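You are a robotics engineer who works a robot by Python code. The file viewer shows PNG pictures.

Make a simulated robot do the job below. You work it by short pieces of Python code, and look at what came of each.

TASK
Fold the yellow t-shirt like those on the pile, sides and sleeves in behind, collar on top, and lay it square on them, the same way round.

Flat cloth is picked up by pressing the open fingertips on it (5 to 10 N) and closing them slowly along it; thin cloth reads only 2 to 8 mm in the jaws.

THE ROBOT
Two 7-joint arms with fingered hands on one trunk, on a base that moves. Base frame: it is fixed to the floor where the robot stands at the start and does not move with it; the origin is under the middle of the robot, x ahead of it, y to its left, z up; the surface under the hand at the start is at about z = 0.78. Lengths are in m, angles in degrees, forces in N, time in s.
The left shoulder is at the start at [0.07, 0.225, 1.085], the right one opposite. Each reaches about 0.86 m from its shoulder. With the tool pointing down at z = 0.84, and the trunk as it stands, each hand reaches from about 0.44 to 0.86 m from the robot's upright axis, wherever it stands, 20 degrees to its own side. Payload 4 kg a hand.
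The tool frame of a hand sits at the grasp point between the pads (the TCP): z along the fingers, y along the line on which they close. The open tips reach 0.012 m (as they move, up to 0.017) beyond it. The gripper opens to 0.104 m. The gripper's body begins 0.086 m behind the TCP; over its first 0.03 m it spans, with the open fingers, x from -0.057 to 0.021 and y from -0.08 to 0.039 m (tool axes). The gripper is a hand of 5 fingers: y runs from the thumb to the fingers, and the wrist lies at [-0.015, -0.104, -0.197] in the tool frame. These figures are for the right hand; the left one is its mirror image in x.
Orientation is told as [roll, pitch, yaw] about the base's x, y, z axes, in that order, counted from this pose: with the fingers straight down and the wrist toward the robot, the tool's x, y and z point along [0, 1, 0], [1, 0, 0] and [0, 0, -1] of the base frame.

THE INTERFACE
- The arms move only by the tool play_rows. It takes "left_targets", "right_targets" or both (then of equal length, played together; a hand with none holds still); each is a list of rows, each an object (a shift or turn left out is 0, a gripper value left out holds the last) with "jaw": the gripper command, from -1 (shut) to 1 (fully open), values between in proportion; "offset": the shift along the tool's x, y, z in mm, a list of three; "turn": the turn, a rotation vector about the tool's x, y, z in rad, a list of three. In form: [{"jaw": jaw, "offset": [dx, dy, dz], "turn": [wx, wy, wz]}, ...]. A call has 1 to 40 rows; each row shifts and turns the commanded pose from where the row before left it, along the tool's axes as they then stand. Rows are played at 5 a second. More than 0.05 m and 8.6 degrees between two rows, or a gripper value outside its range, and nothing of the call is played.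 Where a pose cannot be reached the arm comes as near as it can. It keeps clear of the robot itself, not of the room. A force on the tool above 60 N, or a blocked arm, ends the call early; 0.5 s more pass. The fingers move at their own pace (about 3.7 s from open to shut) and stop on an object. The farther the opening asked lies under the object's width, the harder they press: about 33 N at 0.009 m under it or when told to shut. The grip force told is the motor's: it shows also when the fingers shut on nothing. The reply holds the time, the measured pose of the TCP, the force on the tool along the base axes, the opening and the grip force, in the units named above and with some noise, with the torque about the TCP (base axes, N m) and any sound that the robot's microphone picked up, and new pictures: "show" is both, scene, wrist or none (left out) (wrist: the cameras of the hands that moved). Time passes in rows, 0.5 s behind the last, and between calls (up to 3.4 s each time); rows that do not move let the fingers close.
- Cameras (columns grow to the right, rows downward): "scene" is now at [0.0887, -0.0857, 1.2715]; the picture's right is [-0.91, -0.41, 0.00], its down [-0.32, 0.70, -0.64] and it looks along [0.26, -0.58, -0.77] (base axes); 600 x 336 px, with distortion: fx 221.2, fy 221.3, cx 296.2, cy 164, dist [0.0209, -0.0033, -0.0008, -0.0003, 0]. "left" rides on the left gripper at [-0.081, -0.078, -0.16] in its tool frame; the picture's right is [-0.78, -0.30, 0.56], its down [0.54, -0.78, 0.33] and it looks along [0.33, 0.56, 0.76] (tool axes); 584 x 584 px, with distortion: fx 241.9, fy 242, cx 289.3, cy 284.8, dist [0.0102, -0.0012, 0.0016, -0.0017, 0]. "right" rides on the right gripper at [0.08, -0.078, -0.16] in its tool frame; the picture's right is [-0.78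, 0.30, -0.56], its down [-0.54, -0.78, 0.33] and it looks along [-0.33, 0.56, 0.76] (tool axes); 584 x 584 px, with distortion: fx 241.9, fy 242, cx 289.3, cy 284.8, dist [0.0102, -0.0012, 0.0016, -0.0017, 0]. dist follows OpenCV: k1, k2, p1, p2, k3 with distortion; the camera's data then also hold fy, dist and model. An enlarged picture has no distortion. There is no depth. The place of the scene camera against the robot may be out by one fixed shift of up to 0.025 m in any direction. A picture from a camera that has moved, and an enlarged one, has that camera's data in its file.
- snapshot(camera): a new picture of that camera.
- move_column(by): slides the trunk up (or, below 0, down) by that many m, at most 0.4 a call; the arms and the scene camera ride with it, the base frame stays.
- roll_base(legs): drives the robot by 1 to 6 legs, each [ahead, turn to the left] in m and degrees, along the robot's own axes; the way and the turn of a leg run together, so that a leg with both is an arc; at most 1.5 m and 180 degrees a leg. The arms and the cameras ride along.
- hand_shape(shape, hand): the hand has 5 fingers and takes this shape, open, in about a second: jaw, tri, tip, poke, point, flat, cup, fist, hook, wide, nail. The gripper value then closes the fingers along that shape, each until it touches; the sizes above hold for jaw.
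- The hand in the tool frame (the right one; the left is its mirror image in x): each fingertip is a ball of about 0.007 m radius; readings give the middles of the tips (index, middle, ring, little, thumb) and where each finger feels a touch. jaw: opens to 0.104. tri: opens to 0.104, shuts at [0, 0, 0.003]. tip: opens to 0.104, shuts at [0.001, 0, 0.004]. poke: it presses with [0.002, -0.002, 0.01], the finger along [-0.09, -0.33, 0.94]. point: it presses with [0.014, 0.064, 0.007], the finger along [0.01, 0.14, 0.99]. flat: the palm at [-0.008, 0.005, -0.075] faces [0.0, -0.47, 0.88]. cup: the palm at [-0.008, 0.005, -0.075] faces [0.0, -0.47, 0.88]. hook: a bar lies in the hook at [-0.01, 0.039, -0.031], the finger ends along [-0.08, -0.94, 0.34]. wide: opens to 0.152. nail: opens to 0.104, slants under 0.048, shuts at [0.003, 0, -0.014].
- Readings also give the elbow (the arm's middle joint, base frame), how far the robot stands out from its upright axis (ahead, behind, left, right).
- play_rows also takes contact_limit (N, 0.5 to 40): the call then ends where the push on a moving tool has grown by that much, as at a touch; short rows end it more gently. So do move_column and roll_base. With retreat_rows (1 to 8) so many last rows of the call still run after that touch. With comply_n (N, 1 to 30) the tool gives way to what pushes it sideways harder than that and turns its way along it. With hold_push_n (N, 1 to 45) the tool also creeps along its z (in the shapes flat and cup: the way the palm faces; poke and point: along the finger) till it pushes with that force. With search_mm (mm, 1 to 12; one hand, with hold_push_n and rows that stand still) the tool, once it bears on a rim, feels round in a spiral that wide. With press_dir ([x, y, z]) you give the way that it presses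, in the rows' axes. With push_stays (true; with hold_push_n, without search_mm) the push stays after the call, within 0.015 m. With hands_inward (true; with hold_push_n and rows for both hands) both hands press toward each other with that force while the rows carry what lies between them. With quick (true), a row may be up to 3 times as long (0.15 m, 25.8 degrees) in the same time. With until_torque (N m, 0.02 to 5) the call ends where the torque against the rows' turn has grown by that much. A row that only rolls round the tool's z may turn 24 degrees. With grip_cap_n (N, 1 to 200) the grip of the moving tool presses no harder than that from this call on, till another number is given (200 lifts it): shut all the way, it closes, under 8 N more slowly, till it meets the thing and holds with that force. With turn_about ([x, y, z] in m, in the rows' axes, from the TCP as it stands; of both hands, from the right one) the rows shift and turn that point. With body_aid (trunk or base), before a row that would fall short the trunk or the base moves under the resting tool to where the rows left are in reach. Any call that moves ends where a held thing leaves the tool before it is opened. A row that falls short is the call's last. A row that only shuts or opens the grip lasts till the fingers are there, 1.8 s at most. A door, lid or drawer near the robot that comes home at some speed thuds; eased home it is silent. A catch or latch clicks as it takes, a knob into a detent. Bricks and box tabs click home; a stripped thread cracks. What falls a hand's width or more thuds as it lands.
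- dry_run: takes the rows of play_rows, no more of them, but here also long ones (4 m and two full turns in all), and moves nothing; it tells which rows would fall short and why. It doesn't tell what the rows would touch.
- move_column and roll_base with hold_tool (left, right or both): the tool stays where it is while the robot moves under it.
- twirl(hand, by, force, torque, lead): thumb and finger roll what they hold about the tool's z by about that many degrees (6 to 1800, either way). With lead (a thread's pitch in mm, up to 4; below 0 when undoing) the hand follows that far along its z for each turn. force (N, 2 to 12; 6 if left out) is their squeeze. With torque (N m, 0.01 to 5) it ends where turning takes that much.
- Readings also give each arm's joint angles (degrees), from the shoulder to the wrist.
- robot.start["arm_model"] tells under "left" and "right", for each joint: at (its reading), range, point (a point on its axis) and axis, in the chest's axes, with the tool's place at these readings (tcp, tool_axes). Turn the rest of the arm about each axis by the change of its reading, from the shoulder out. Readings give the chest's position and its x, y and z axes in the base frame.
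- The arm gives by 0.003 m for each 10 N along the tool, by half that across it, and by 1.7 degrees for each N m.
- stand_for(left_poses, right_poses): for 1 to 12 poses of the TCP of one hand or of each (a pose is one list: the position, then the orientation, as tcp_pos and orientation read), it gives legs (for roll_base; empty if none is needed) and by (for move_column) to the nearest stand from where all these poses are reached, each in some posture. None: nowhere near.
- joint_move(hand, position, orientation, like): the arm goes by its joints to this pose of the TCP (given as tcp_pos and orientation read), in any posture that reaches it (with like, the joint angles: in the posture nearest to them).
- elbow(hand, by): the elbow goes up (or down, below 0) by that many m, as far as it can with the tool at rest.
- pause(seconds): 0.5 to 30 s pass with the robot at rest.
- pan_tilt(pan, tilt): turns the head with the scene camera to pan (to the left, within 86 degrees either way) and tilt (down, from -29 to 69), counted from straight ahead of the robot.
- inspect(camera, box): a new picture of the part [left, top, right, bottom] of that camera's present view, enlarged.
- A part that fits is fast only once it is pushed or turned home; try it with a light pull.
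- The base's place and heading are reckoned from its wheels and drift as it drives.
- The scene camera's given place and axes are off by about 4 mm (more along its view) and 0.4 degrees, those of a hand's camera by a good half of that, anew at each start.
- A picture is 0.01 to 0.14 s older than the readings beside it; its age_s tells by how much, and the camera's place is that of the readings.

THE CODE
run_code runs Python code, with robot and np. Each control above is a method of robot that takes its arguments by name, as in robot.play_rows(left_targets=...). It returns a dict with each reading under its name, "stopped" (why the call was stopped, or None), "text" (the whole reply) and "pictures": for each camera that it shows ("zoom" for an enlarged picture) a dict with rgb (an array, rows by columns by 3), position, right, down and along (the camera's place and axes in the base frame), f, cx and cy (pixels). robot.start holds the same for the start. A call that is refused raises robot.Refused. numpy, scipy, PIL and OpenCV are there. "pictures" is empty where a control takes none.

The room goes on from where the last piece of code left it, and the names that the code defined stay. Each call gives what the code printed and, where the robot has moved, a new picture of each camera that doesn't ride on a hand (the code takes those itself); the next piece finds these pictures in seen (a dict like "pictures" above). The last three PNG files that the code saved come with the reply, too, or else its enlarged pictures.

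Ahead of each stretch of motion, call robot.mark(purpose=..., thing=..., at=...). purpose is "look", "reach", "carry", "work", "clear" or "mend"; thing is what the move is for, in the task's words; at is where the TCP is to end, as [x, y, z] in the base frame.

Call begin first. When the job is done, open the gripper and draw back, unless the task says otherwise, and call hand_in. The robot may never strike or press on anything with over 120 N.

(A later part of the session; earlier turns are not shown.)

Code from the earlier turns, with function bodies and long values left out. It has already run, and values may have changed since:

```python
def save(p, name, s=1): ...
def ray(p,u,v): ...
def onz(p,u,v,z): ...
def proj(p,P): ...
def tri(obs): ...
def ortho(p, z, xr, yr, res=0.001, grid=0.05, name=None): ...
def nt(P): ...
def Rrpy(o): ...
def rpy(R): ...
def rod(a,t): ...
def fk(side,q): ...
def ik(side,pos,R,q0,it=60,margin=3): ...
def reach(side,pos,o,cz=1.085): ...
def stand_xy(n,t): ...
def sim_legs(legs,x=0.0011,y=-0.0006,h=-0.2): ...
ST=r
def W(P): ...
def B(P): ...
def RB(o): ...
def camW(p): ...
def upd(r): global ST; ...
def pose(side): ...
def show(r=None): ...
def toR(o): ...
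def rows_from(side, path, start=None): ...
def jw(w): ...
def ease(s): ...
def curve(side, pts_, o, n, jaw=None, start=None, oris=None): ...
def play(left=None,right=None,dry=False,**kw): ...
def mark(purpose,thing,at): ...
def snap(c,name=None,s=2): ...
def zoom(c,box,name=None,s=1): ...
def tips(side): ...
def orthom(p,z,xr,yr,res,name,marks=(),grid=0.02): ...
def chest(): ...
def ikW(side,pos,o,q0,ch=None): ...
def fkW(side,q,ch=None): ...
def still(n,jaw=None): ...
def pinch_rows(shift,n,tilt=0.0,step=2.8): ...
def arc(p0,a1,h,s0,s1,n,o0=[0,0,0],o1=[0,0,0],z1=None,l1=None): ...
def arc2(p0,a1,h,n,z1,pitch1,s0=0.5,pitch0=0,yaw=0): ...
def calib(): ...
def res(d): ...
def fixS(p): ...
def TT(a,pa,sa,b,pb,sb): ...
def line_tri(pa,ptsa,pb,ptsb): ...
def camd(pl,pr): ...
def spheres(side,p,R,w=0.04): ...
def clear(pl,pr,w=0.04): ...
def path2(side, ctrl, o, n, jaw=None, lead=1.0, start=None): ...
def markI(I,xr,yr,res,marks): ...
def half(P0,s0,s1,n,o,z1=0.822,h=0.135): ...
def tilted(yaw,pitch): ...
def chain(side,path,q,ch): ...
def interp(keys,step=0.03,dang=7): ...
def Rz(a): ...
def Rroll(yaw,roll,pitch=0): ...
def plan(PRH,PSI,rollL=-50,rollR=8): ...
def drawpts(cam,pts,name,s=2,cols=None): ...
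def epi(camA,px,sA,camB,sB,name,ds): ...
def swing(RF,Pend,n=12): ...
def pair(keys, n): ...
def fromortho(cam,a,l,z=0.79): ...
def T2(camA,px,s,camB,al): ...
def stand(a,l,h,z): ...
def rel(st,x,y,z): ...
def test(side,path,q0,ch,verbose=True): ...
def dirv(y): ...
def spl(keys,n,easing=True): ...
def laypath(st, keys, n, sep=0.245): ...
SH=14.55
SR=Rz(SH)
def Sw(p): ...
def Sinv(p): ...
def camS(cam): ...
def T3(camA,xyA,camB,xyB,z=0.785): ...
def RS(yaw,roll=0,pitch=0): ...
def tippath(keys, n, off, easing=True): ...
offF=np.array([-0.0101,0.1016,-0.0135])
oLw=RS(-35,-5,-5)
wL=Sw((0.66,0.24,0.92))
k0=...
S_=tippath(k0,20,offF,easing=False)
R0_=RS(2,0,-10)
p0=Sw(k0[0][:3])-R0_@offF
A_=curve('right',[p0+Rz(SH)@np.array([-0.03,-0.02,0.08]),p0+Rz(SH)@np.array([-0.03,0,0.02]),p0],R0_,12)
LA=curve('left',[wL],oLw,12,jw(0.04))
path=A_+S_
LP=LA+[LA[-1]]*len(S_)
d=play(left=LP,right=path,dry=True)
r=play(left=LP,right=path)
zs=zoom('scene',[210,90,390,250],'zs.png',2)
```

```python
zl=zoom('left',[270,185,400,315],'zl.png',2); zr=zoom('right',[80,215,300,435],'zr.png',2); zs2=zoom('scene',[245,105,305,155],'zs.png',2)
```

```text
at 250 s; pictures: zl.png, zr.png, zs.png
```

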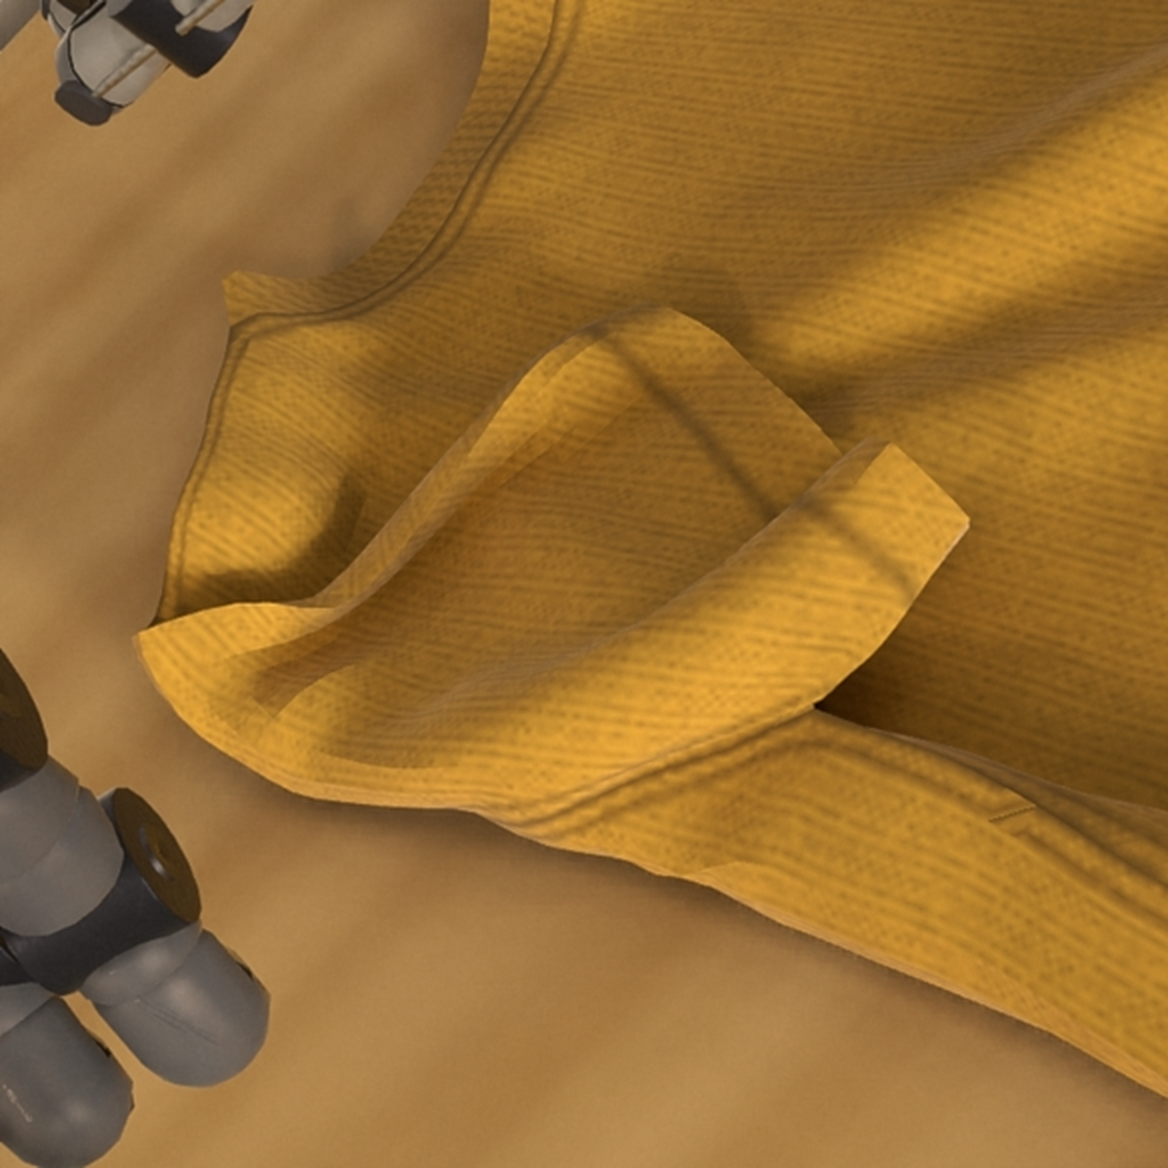

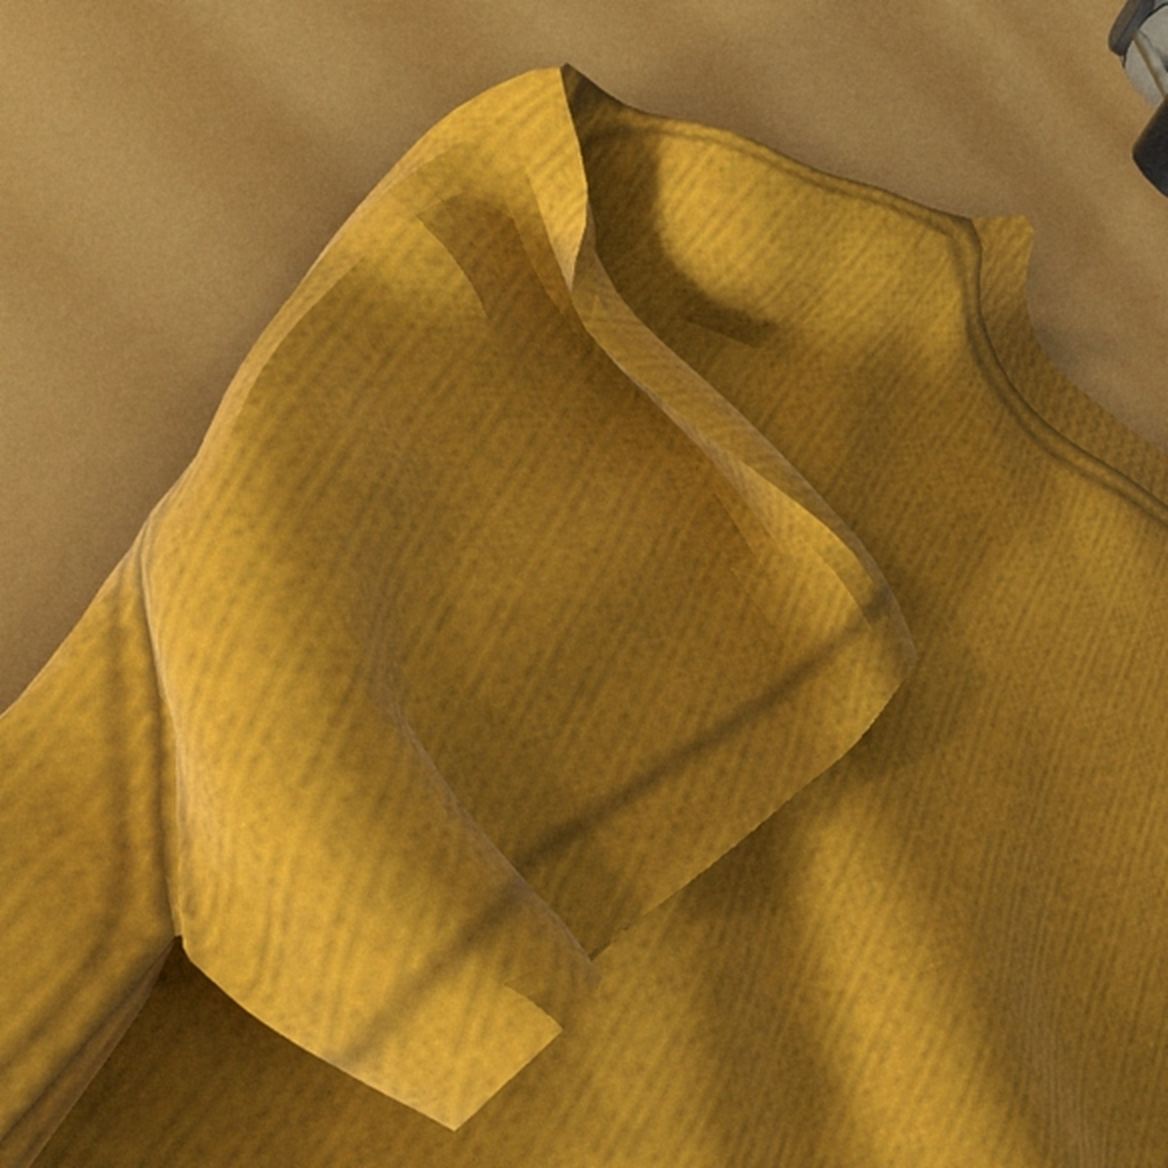

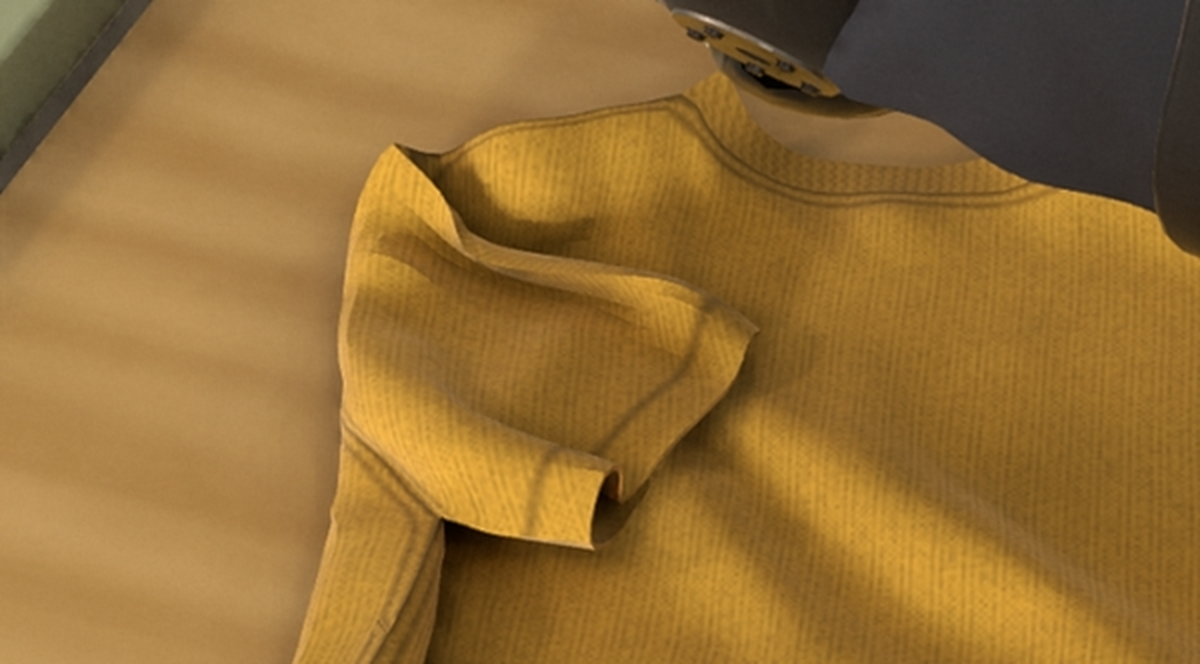

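```python
def TS(a,pa,b,pb,sa=2,sb=2):
    X,e=TT(a,pa,sa,b,pb,sb); return np.round(Sinv(X),4),e
z2f=fixS(zs2)
print('corner',TS(zl,(135,636),zr,(564,66)))
print('kink',TS(zl,(335,603),zr,(575,290)),TS(z2f,(465,252),zr,(575,290)))
print('cuff line top',TS(zl,(600,330),zr,(888,603)),TS(z2f,(712,303),zr,(888,603)))
print('cuff top',TS(zl,(668,308),zr,(917,652)),TS(z2f,(757,330),zr,(917,652)))
print('cuff low',TS(zl,(969,524),zr,(456,1130)))
print('cuff kink',TS(zl,(892,445),zr,(562,1028)))
print('armpit',TS(zl,(817,707),zr,(178,935)))
print('neck L',TS(zl,(235,272),zr,(1025,215)))
zsf=fixS(zs)
zrr=zoom('right',[0,200,460,584],None)
ortho(camS(zsf),0.785,(0.40,0.92),(-0.26,0.22),res=0.00045,grid=0.02,name='os.png')
ortho(camS(zrr),0.785,(0.62,0.92),(-0.22,0.22),res=0.0004,grid=0.02,name='or.png')
```

```text
corner (array([0.826 , 0.1473, 0.8119]), 0.0018)
kink (array([0.7973, 0.1264, 0.8044]), 0.0006) (array([0.7936, 0.1258, 0.8095]), 0.0002)
cuff line top (array([0.7803, 0.0626, 0.8039]), 0.0003) (array([0.7797, 0.0631, 0.8071]), 0.001)
cuff top (array([0.7799, 0.0502, 0.7934]), 0.0022) (array([0.7802, 0.0523, 0.7979]), 0.0012)
cuff low (array([0.7001, 0.0824, 0.801 ]), 0.0001)
cuff kink (array([0.7108, 0.08  , 0.8142]), 0.0004)
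armpit (array([0.7065, 0.1179, 0.8011]), 0.0)
neck L (array([0.8517, 0.0741, 0.8194]), 0.0005)
at 250 s; pictures: os.png, or.png
```

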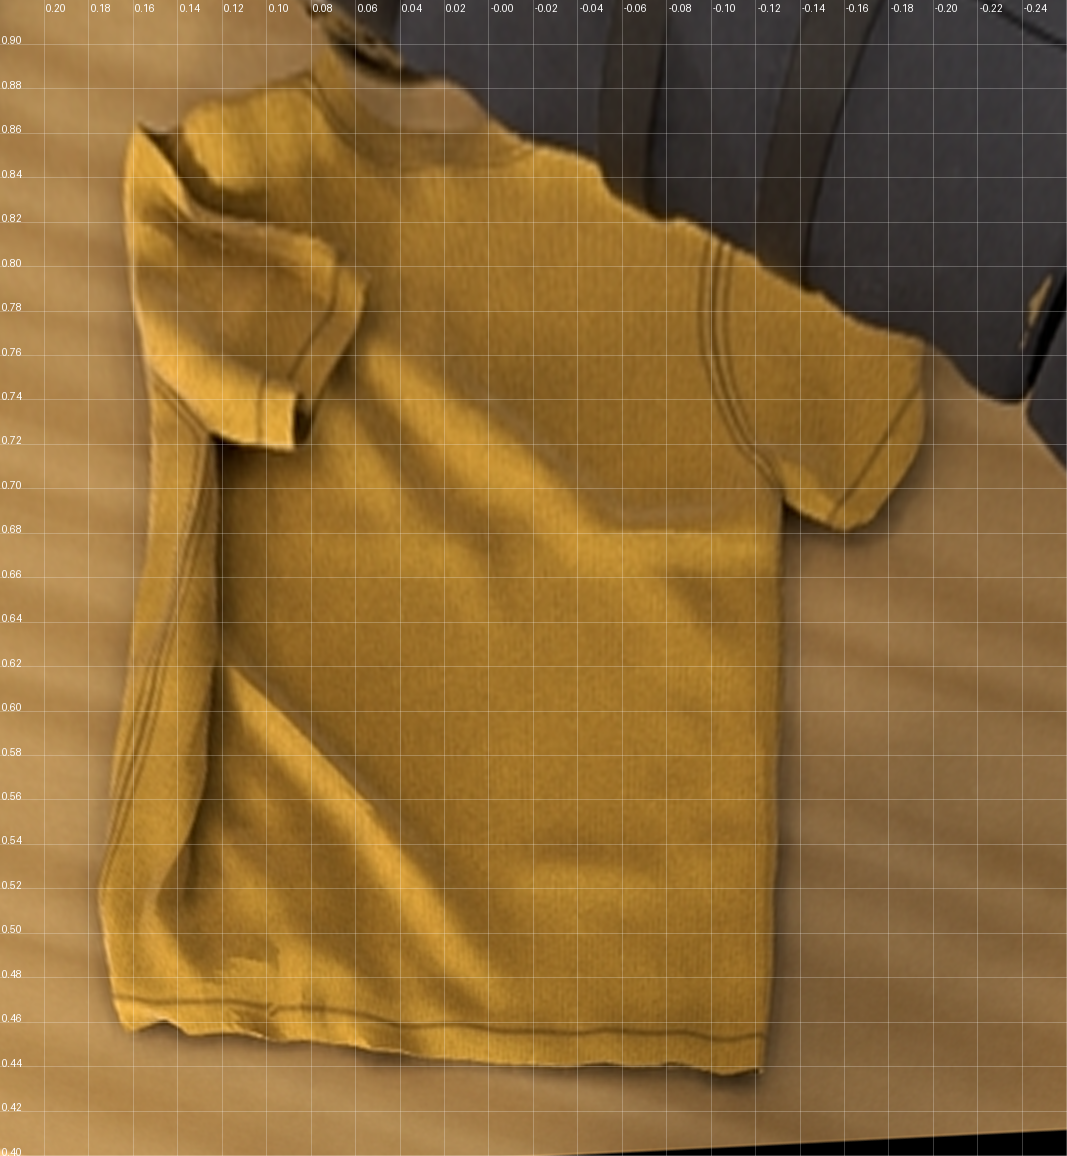

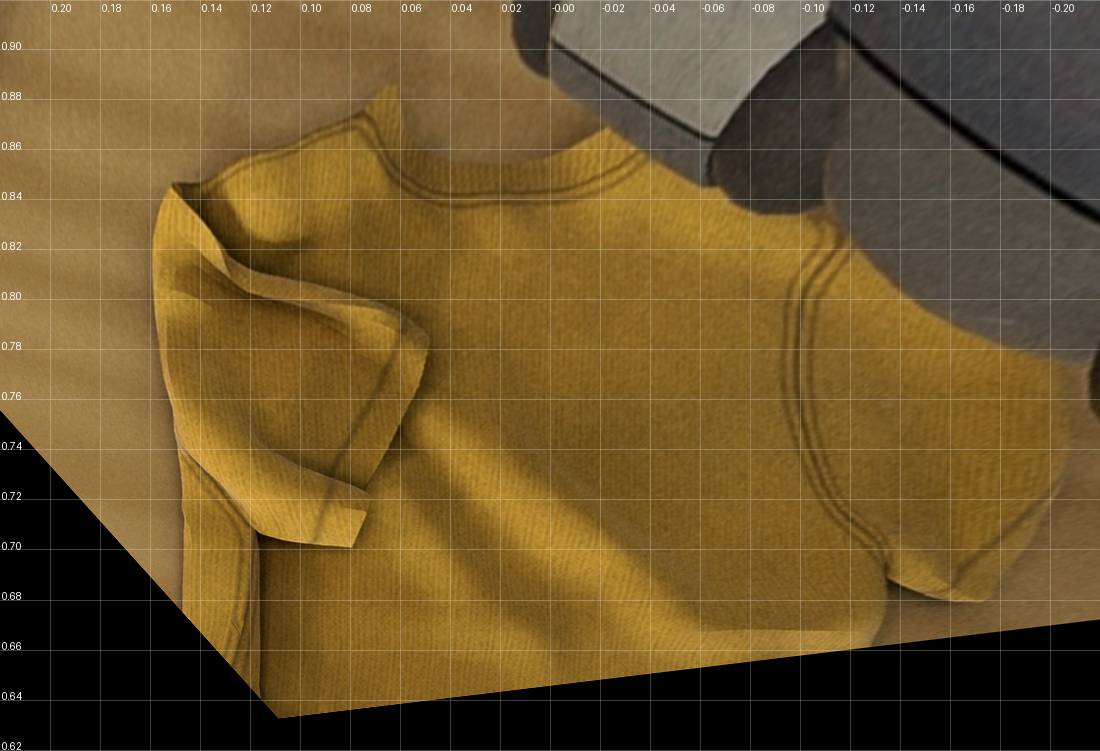

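```python
pR,RR=pose('right')
tR=Sw((0.473,0.143,0.812)); oR=RS(78,2,0)
tL=Sw((0.788,0.088,0.825)); oL=RS(-14,-2,0)
mark('reach','left sleeve and hem corner of the yellow t-shirt',tR)
R1=curve('right',[pR+[-0.01,0,0.04],Sw((0.70,0.03,0.89))],RS(15,0,-4),5)
r=play(right=R1)
r=upd(robot.hand_shape(shape='jaw',hand='right'))
R1=curve('right',[Sw((0.58,0.03,0.90)),Sw((0.48,0.12,0.90)),tR],oR,18,jw(0.026))
L1=curve('left',[Sw((0.70,0.22,0.93)),Sw((0.785,0.11,0.92)),tL],oL,18,jw(0.032))
print(clear(L1,R1,w=0.05)); d=play(left=L1,right=R1,dry=True); assert 'every row' in d['text'] and clear(L1,R1,w=0.05).min()>0.02
r=play(left=L1,right=R1)
zl=zoom('left',[200,220,420,440],'zl.png',2); zr=zoom('right',[170,230,390,450],'zr.png',2)
```

```text
t 251.6 stopped None
left pos [0.5471 0.2771 0.9198] rpy [ -5.2  -5.  -20.4] F [ 1.1 -0.6 -0.7] w 0.0373 gf 0.0 q [85.8, 63.8, -86.0, 102.1, 90.8, -48.3, 3.8] elb [0.153 0.456 1.103]
right pos [0.6386 0.0845 0.8897] rpy [ 0.2 -4.3 29.5] F [ 0.1  0.8 -0.8] w 0.0959 gf 0.0 q [79.3, 17.2, -82.1, 90.6, 44.4, -72.8, 61.3] elb [ 0.506 -0.295  1.057]
stops so far: 1
[0.112 0.106 0.101 0.098 0.1   0.108 0.097 0.086 0.084 0.08  0.086 0.101
 0.119 0.128 0.133 0.135 0.136 0.136]
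every row is in reach
left fingertips at the last pose, as now bent (base frame): [[0.604, -0.484, 0.821], [0.611, -0.468, 0.82], [0.619, -0.453, 0.824], [0.626, -0.439, 0.835], [0.557, -0.457, 0.822]]
right fingertips at the last pose, as now bent (base frame): [[0.295, -0.307, 0.81], [0.312, -0.31, 0.808], [0.328, -0.315, 0.812], [0.344, -0.324, 0.833], [0.252, -0.411, 0.809]]
t 256.6 stopped None
left pos [0.7092 0.1632 0.8246] rpy [-2.  -0.1  0.4] F [-0.1  1.2 -1. ] w 0.0304 gf 0.1 q [82.8, 24.4, -94.6, 70.2, 63.3, -49.6, 43.0] elb [0.334 0.328 1.073]
right pos [0.3905 0.1358 0.8125] rpy [ 2.   0.5 92.6] F [-0.2 -0.8 -0.6] w 0.0262 gf 0.1 q [73.0, 11.9, -91.2, 105.2, 63.5, -54.3, 19.1] elb [ 0.495 -0.266  1.017]
stops so far: 1
at 257 s; pictures: scene, zl.png, zr.png
```

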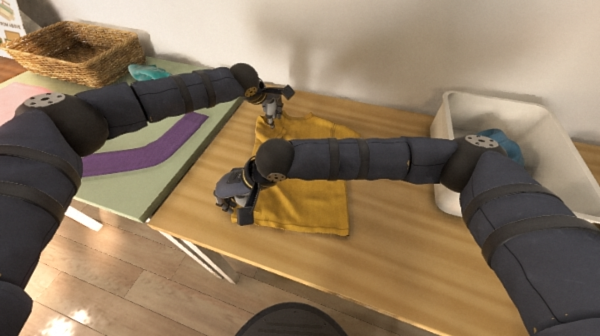

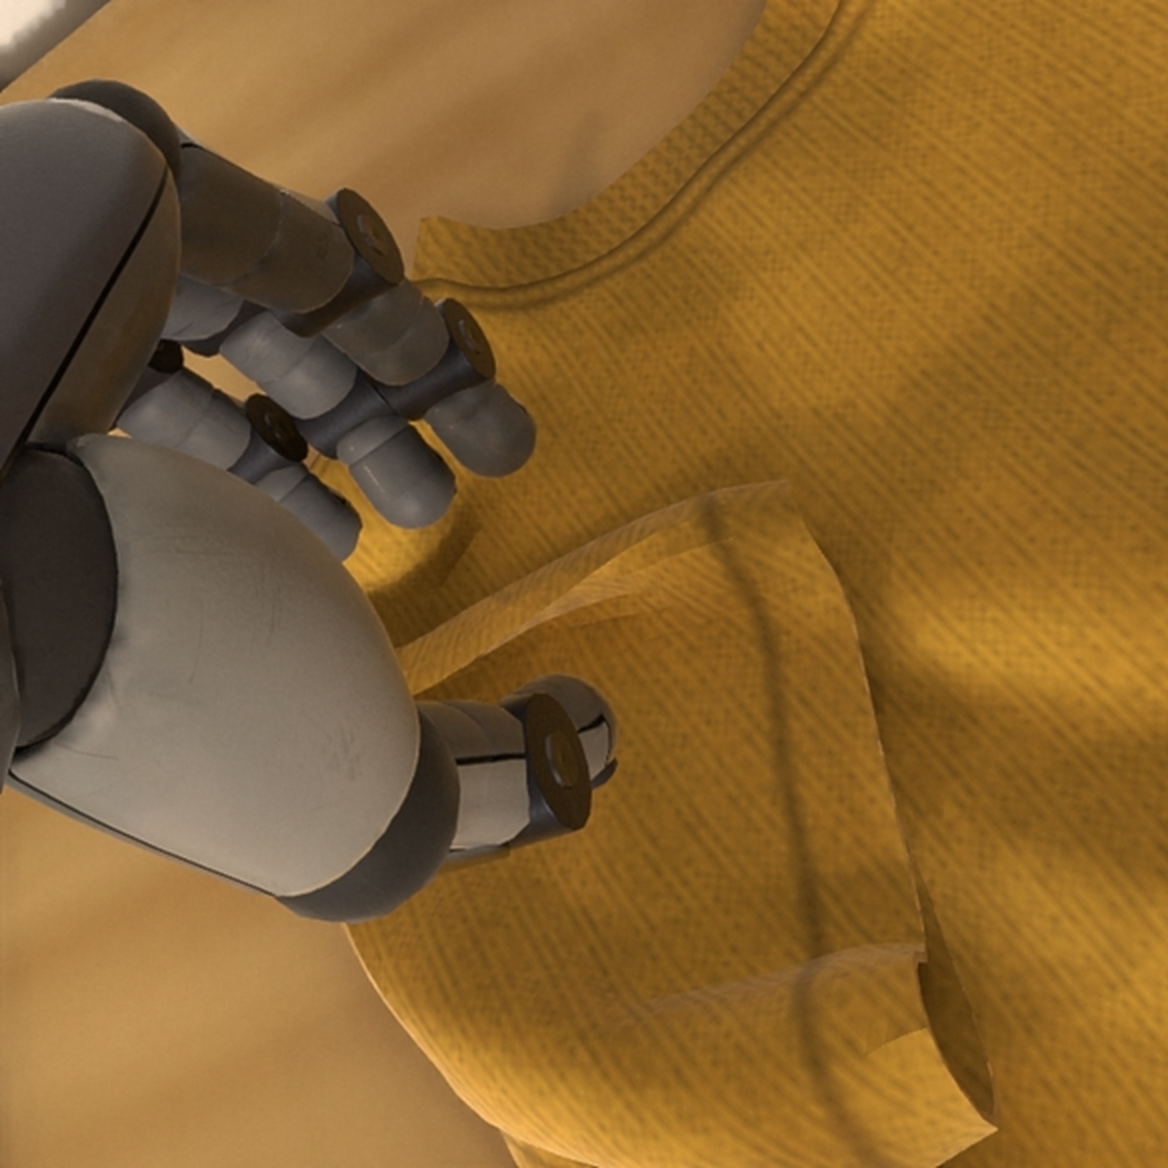

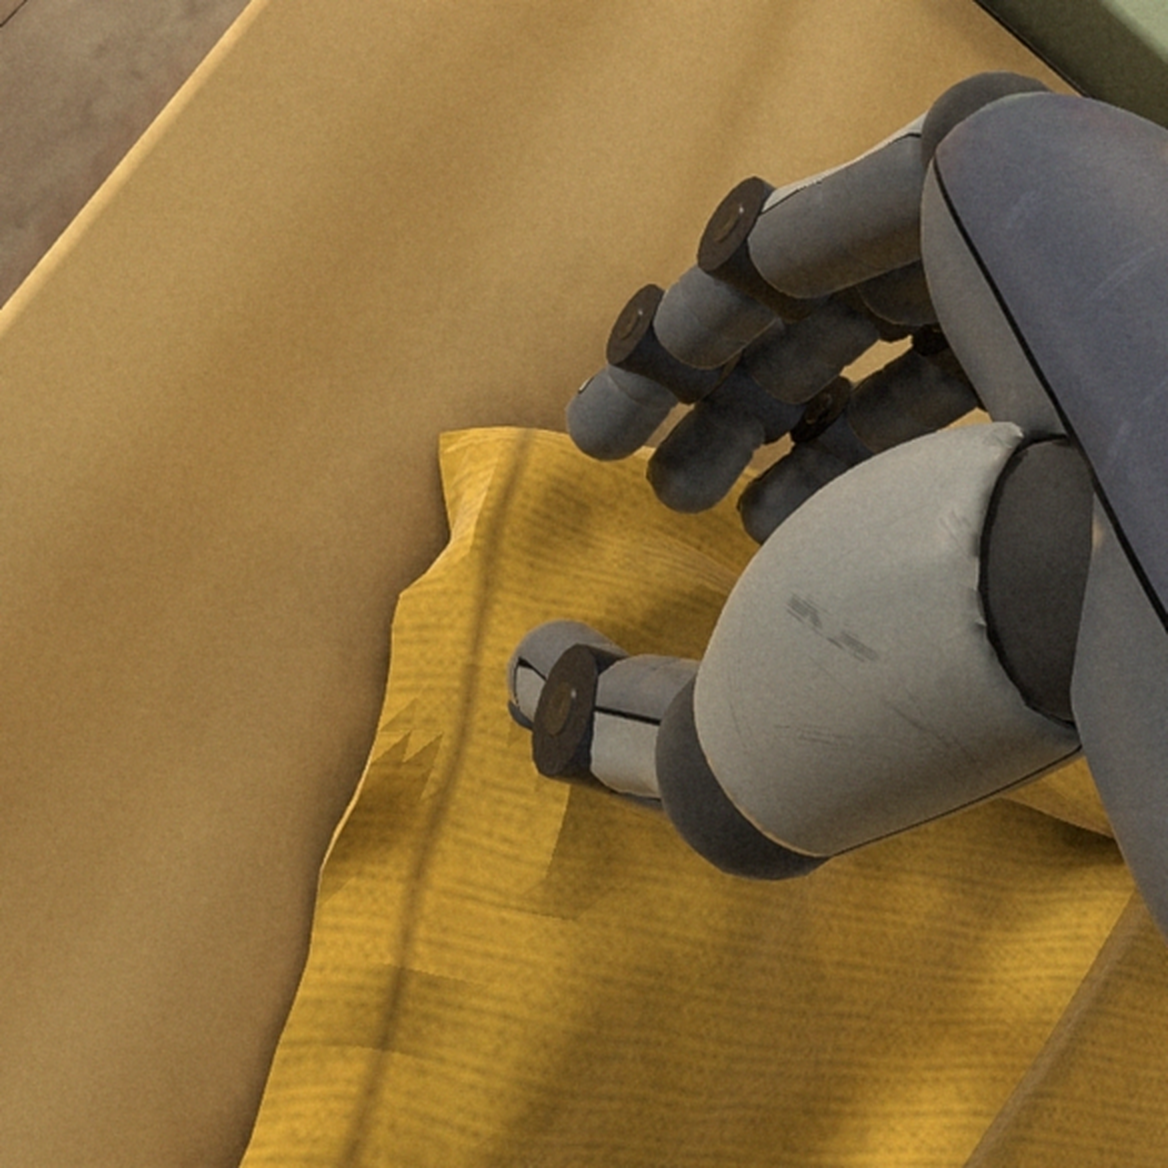

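```python
mR=[Sinv(t) for t in tips('right')]; mL=[Sinv(t) for t in tips('left')]
print(np.round(mR,3),np.round(mL,3))
orthom(camS(zr),0.785,(0.42,0.56),(0.06,0.20),0.0002,'or.png',marks=mR)
orthom(camS(zl),0.80,(0.70,0.86),(0.0,0.16),0.0002,'ol.png',marks=mL)
```

```text
[[0.47  0.162 0.808]
 [0.488 0.16  0.808]
 [0.504 0.156 0.811]
 [0.52  0.155 0.823]
 [0.468 0.122 0.81 ]] [[0.809 0.077 0.821]
 [0.814 0.094 0.82 ]
 [0.819 0.11  0.824]
 [0.824 0.125 0.835]
 [0.765 0.095 0.822]]
at 257 s; pictures: or.png, ol.png
```

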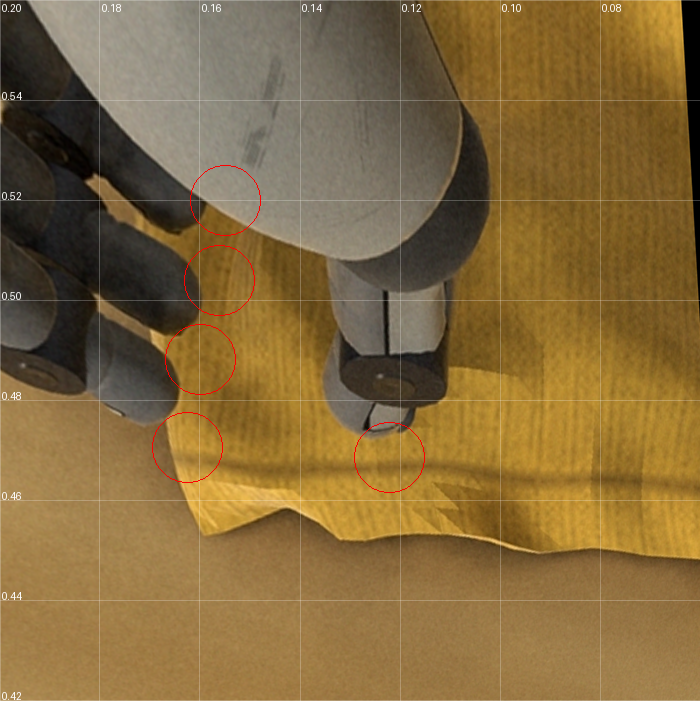

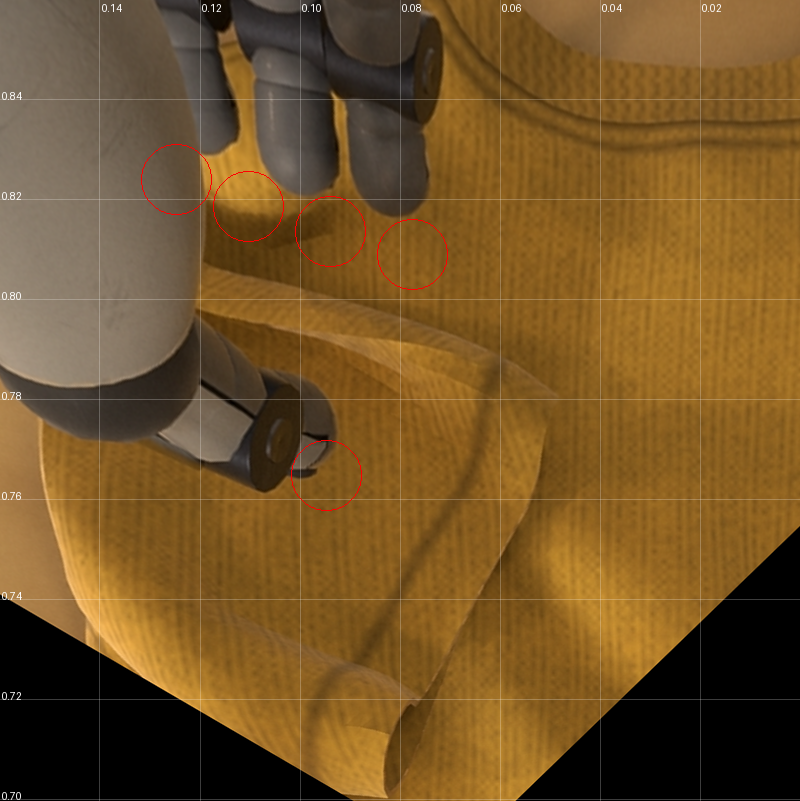

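```python
L1=curve('left',[Sw((0.792,0.087,0.7985))],oL,5); R1=curve('right',[Sw((0.474,0.1465,0.7965))],RS(80,1,0),5)
r=play(left=L1,right=R1)
r=upd(robot.play_rows(right_targets=still(6),hold_push_n=7)); show(r)
r=upd(robot.play_rows(right_targets=pinch_rows(0,9),hold_push_n=7,grip_cap_n=14)); show(r)
r=upd(robot.play_rows(left_targets=pinch_rows(0,9),grip_cap_n=14)); show(r)
print(np.round(ST['left_fingertips'],4),np.round(ST['right_fingertips'],4))
zl=zoom('left',[200,220,420,440],'zl.png',2); zr=zoom('right',[170,230,390,450],'zr.png',2)
```

```text
t 258.0 stopped None
left pos [0.7129 0.1624 0.7984] rpy [-2.  0.  1.] F [-0.6 -0.4 -1.4] w 0.0304 gf 0.1 q [80.2, 22.8, -94.8, 67.2, 61.5, -47.6, 43.5] elb [0.337 0.321 1.058]
right pos [0.3901 0.1397 0.7959] rpy [ 1.1 -0.2 94.3] F [ 0.2 -0.9 -0.3] w 0.0262 gf 0.0 q [71.4, 11.5, -92.5, 103.7, 61.9, -52.2, 16.7] elb [ 0.491 -0.265  1.008]
stops so far: 1
t 259.7 stopped None
left pos [0.7126 0.1618 0.7992] rpy [-2.  -0.1  0.9] F [-0.5 -0.2 -1.7] w 0.0304 gf 0.1 q [80.2, 22.8, -94.8, 67.2, 61.5, -47.6, 43.5] elb [0.337 0.321 1.058]
right pos [0.3906 0.1402 0.7933] rpy [ 1.  -0.4 94.3] F [-0.8 -2.5  8.3] w 0.026 gf 0.0 q [71.0, 11.4, -92.6, 103.4, 61.4, -51.7, 16.5] elb [ 0.491 -0.265  1.006]
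stops so far: 1
t 263.3 stopped None
left pos [0.7125 0.162  0.7992] rpy [-2.  -0.1  0.9] F [ 0.   0.2 -1.8] w 0.0304 gf 0.1 q [80.2, 22.8, -94.8, 67.2, 61.5, -47.6, 43.5] elb [0.337 0.321 1.058]
right pos [0.3902 0.141  0.7934] rpy [ 1.  -0.5 94.3] F [-1.4 -1.2  8.3] w 0.0 gf 13.7 q [70.9, 11.4, -92.5, 103.4, 61.3, -51.8, 16.6] elb [ 0.491 -0.265  1.005]
stops so far: 1
t 267.7 stopped None
left pos [0.7127 0.1618 0.7987] rpy [-2.  0.  1.] F [-0.7  0.3 -0.9] w 0.0 gf 14.4 q [80.7, 22.6, -96.2, 66.9, 62.2, -46.8, 43.9] elb [0.338 0.32  1.062]
right pos [0.3903 0.141  0.7935] rpy [ 1.  -0.5 94.2] F [-1.5 -0.3  6.2] w 0.0 gf 14.0 q [70.8, 11.4, -92.6, 103.3, 61.2, -51.7, 16.5] elb [ 0.491 -0.265  1.006]
stops so far: 1
[[-0.0053  0.0052  0.0048]
 [ 0.0111  0.0034  0.0044]
 [ 0.0284 -0.0007  0.0017]
 [ 0.0426  0.002  -0.0129]
 [ 0.0004 -0.0074  0.0034]] [[ 0.0068  0.0047  0.0053]
 [-0.0119  0.0041  0.0048]
 [-0.0269 -0.0005  0.001 ]
 [-0.0431  0.0023 -0.0113]
 [-0.0001 -0.0084  0.0043]]
at 268 s; pictures: scene, zl.png, zr.png
```

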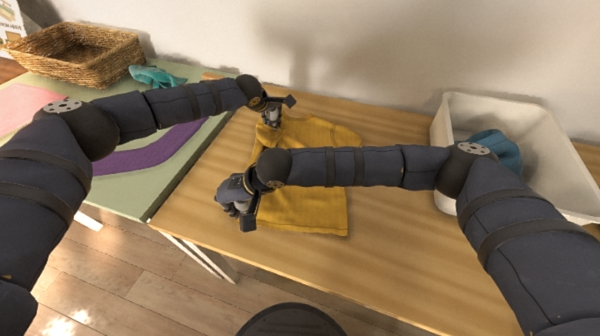

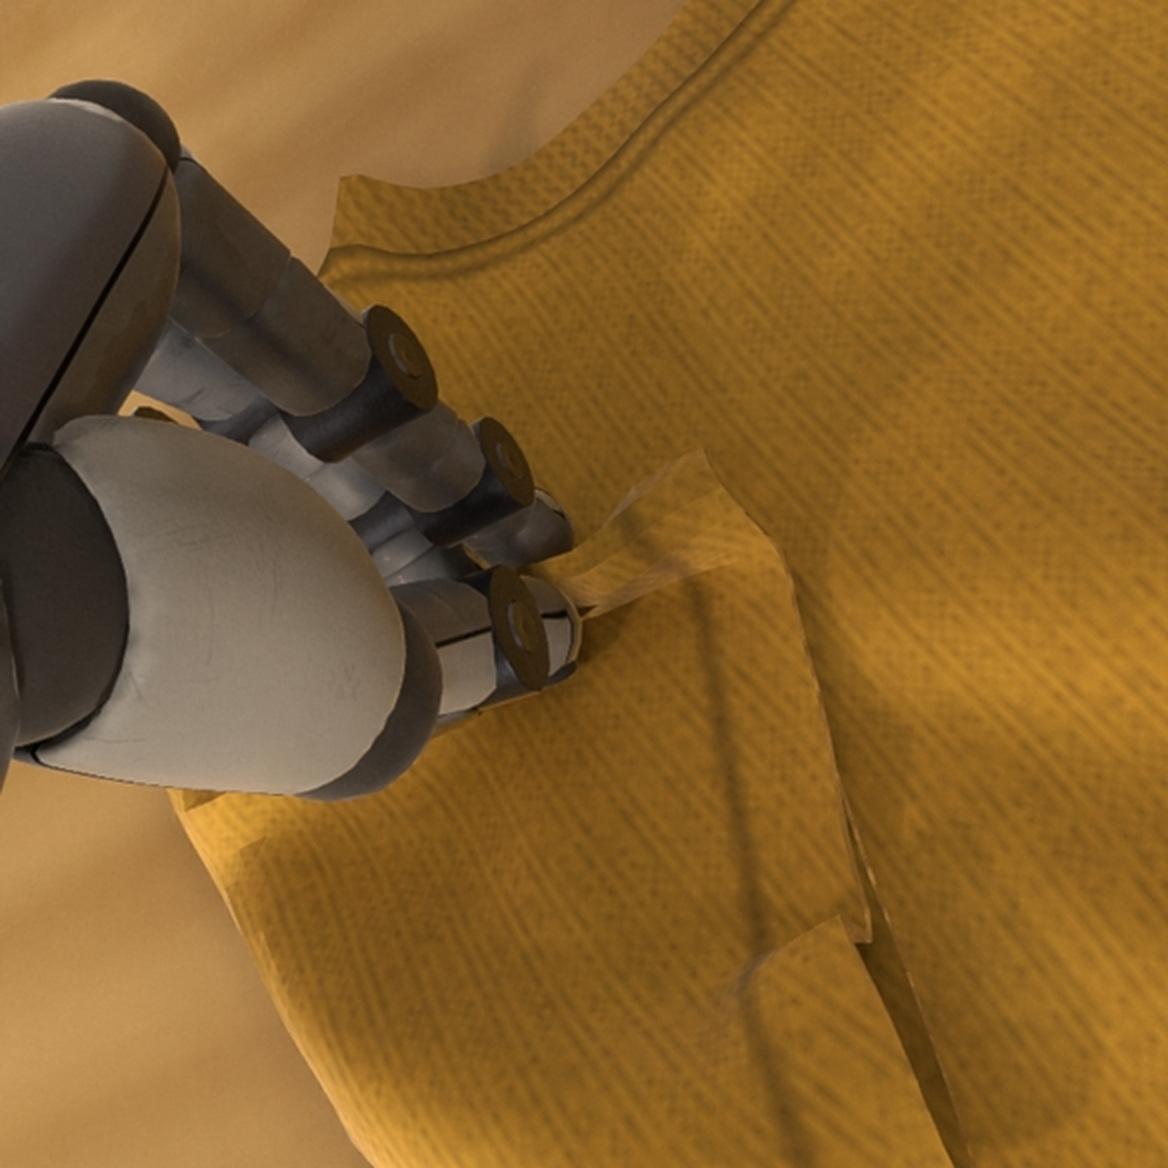

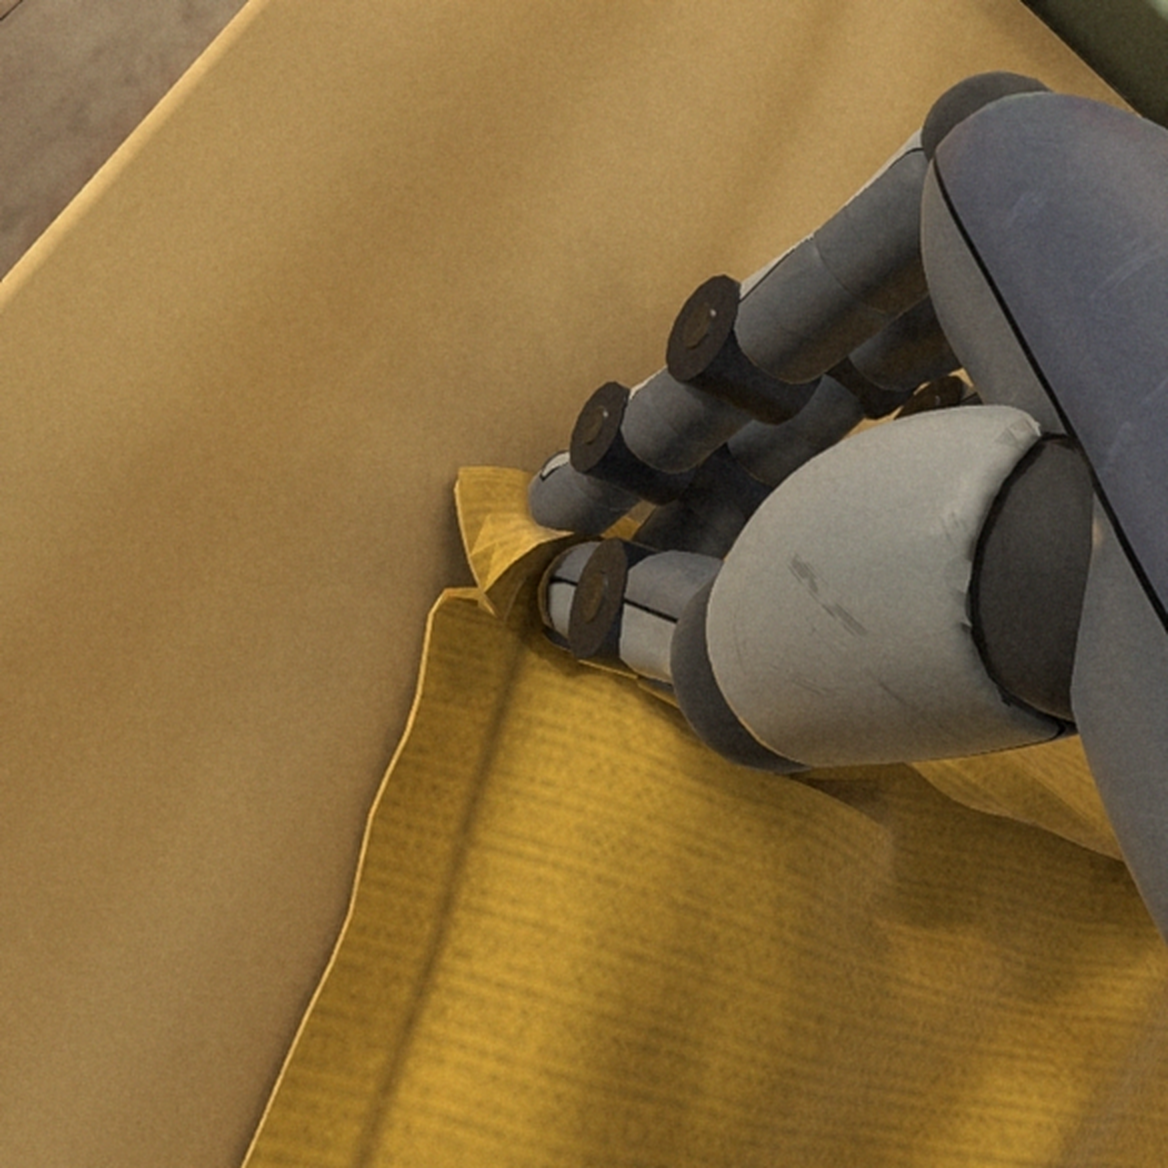

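```python
def spath(side,keys,n,jaw=None,easing=True):
    # keys: x,y,z (shirt axes), yaw, roll, pitch ; begins at the present pose
    p,R=pose(side); e=rpy(SR.T@R) ; k=[tuple(Sinv(p))+(e[2],e[0],e[1])]+list(keys)
    return [(Sw(v[:3]),RS(v[3],v[4],v[5]),jaw) for v in spl(k,n,easing)]
L1=spath('left',[(0.791,0.075,0.815,-14,-2,0),(0.788,0.03,0.823,-14,-2,0),(0.785,-0.006,0.814,-14,-2,0)],14)
R1=spath('right',[(0.472,0.142,0.815,80,1,-6),(0.470,0.12,0.826,80,1,-18),(0.469,0.10,0.821,80,1,-28),(0.469,0.089,0.812,80,1,-35)],14)
print(clear(L1,R1,w=0.0)); d=play(left=L1,right=R1,dry=True); assert 'every row' in d['text'] and clear(L1,R1,w=0.0).min()>0.02
mark('work','fold the left side and sleeve of the yellow t-shirt in',L1[-1][0])
r=play(left=L1,right=R1)
zl=snap('left','zl.png'); zr=snap('right','zr.png'); zs=zoom('scene',[200,80,400,260],'zs.png',2)
```

```text
[0.136 0.137 0.138 0.138 0.138 0.139 0.141 0.142 0.144 0.146 0.147 0.148
 0.149 0.151]
every row is in reach
left fingertips at the last pose, as now bent (base frame): [[0.566, -0.567, 0.809], [0.571, -0.551, 0.809], [0.574, -0.534, 0.812], [0.583, -0.521, 0.824], [0.556, -0.557, 0.81]]
right fingertips at the last pose, as now bent (base frame): [[0.262, -0.409, 0.806], [0.28, -0.416, 0.806], [0.292, -0.426, 0.806], [0.306, -0.436, 0.818], [0.266, -0.422, 0.8]]
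t 271.7 stopped None
left pos [0.7294 0.071  0.813 ] rpy [-2.   0.   0.4] F [ 0.6 -1.2 -1.5] w 0.0 gf 14.3 q [82.0, 11.0, -95.9, 62.1, 60.0, -51.2, 49.9] elb [0.37  0.261 1.066]
right pos [0.4008 0.0818 0.8074] rpy [  1.2 -34.6  94.9] F [-0.2  0.5 -0.4] w 0.0 gf 14.2 q [58.3, 37.4, -93.3, 115.5, 56.4, -9.6, 1.8] elb [ 0.451 -0.418  0.968]
stops so far: 1
at 272 s; pictures: scene, zl.png, zr.png, zs.png
```

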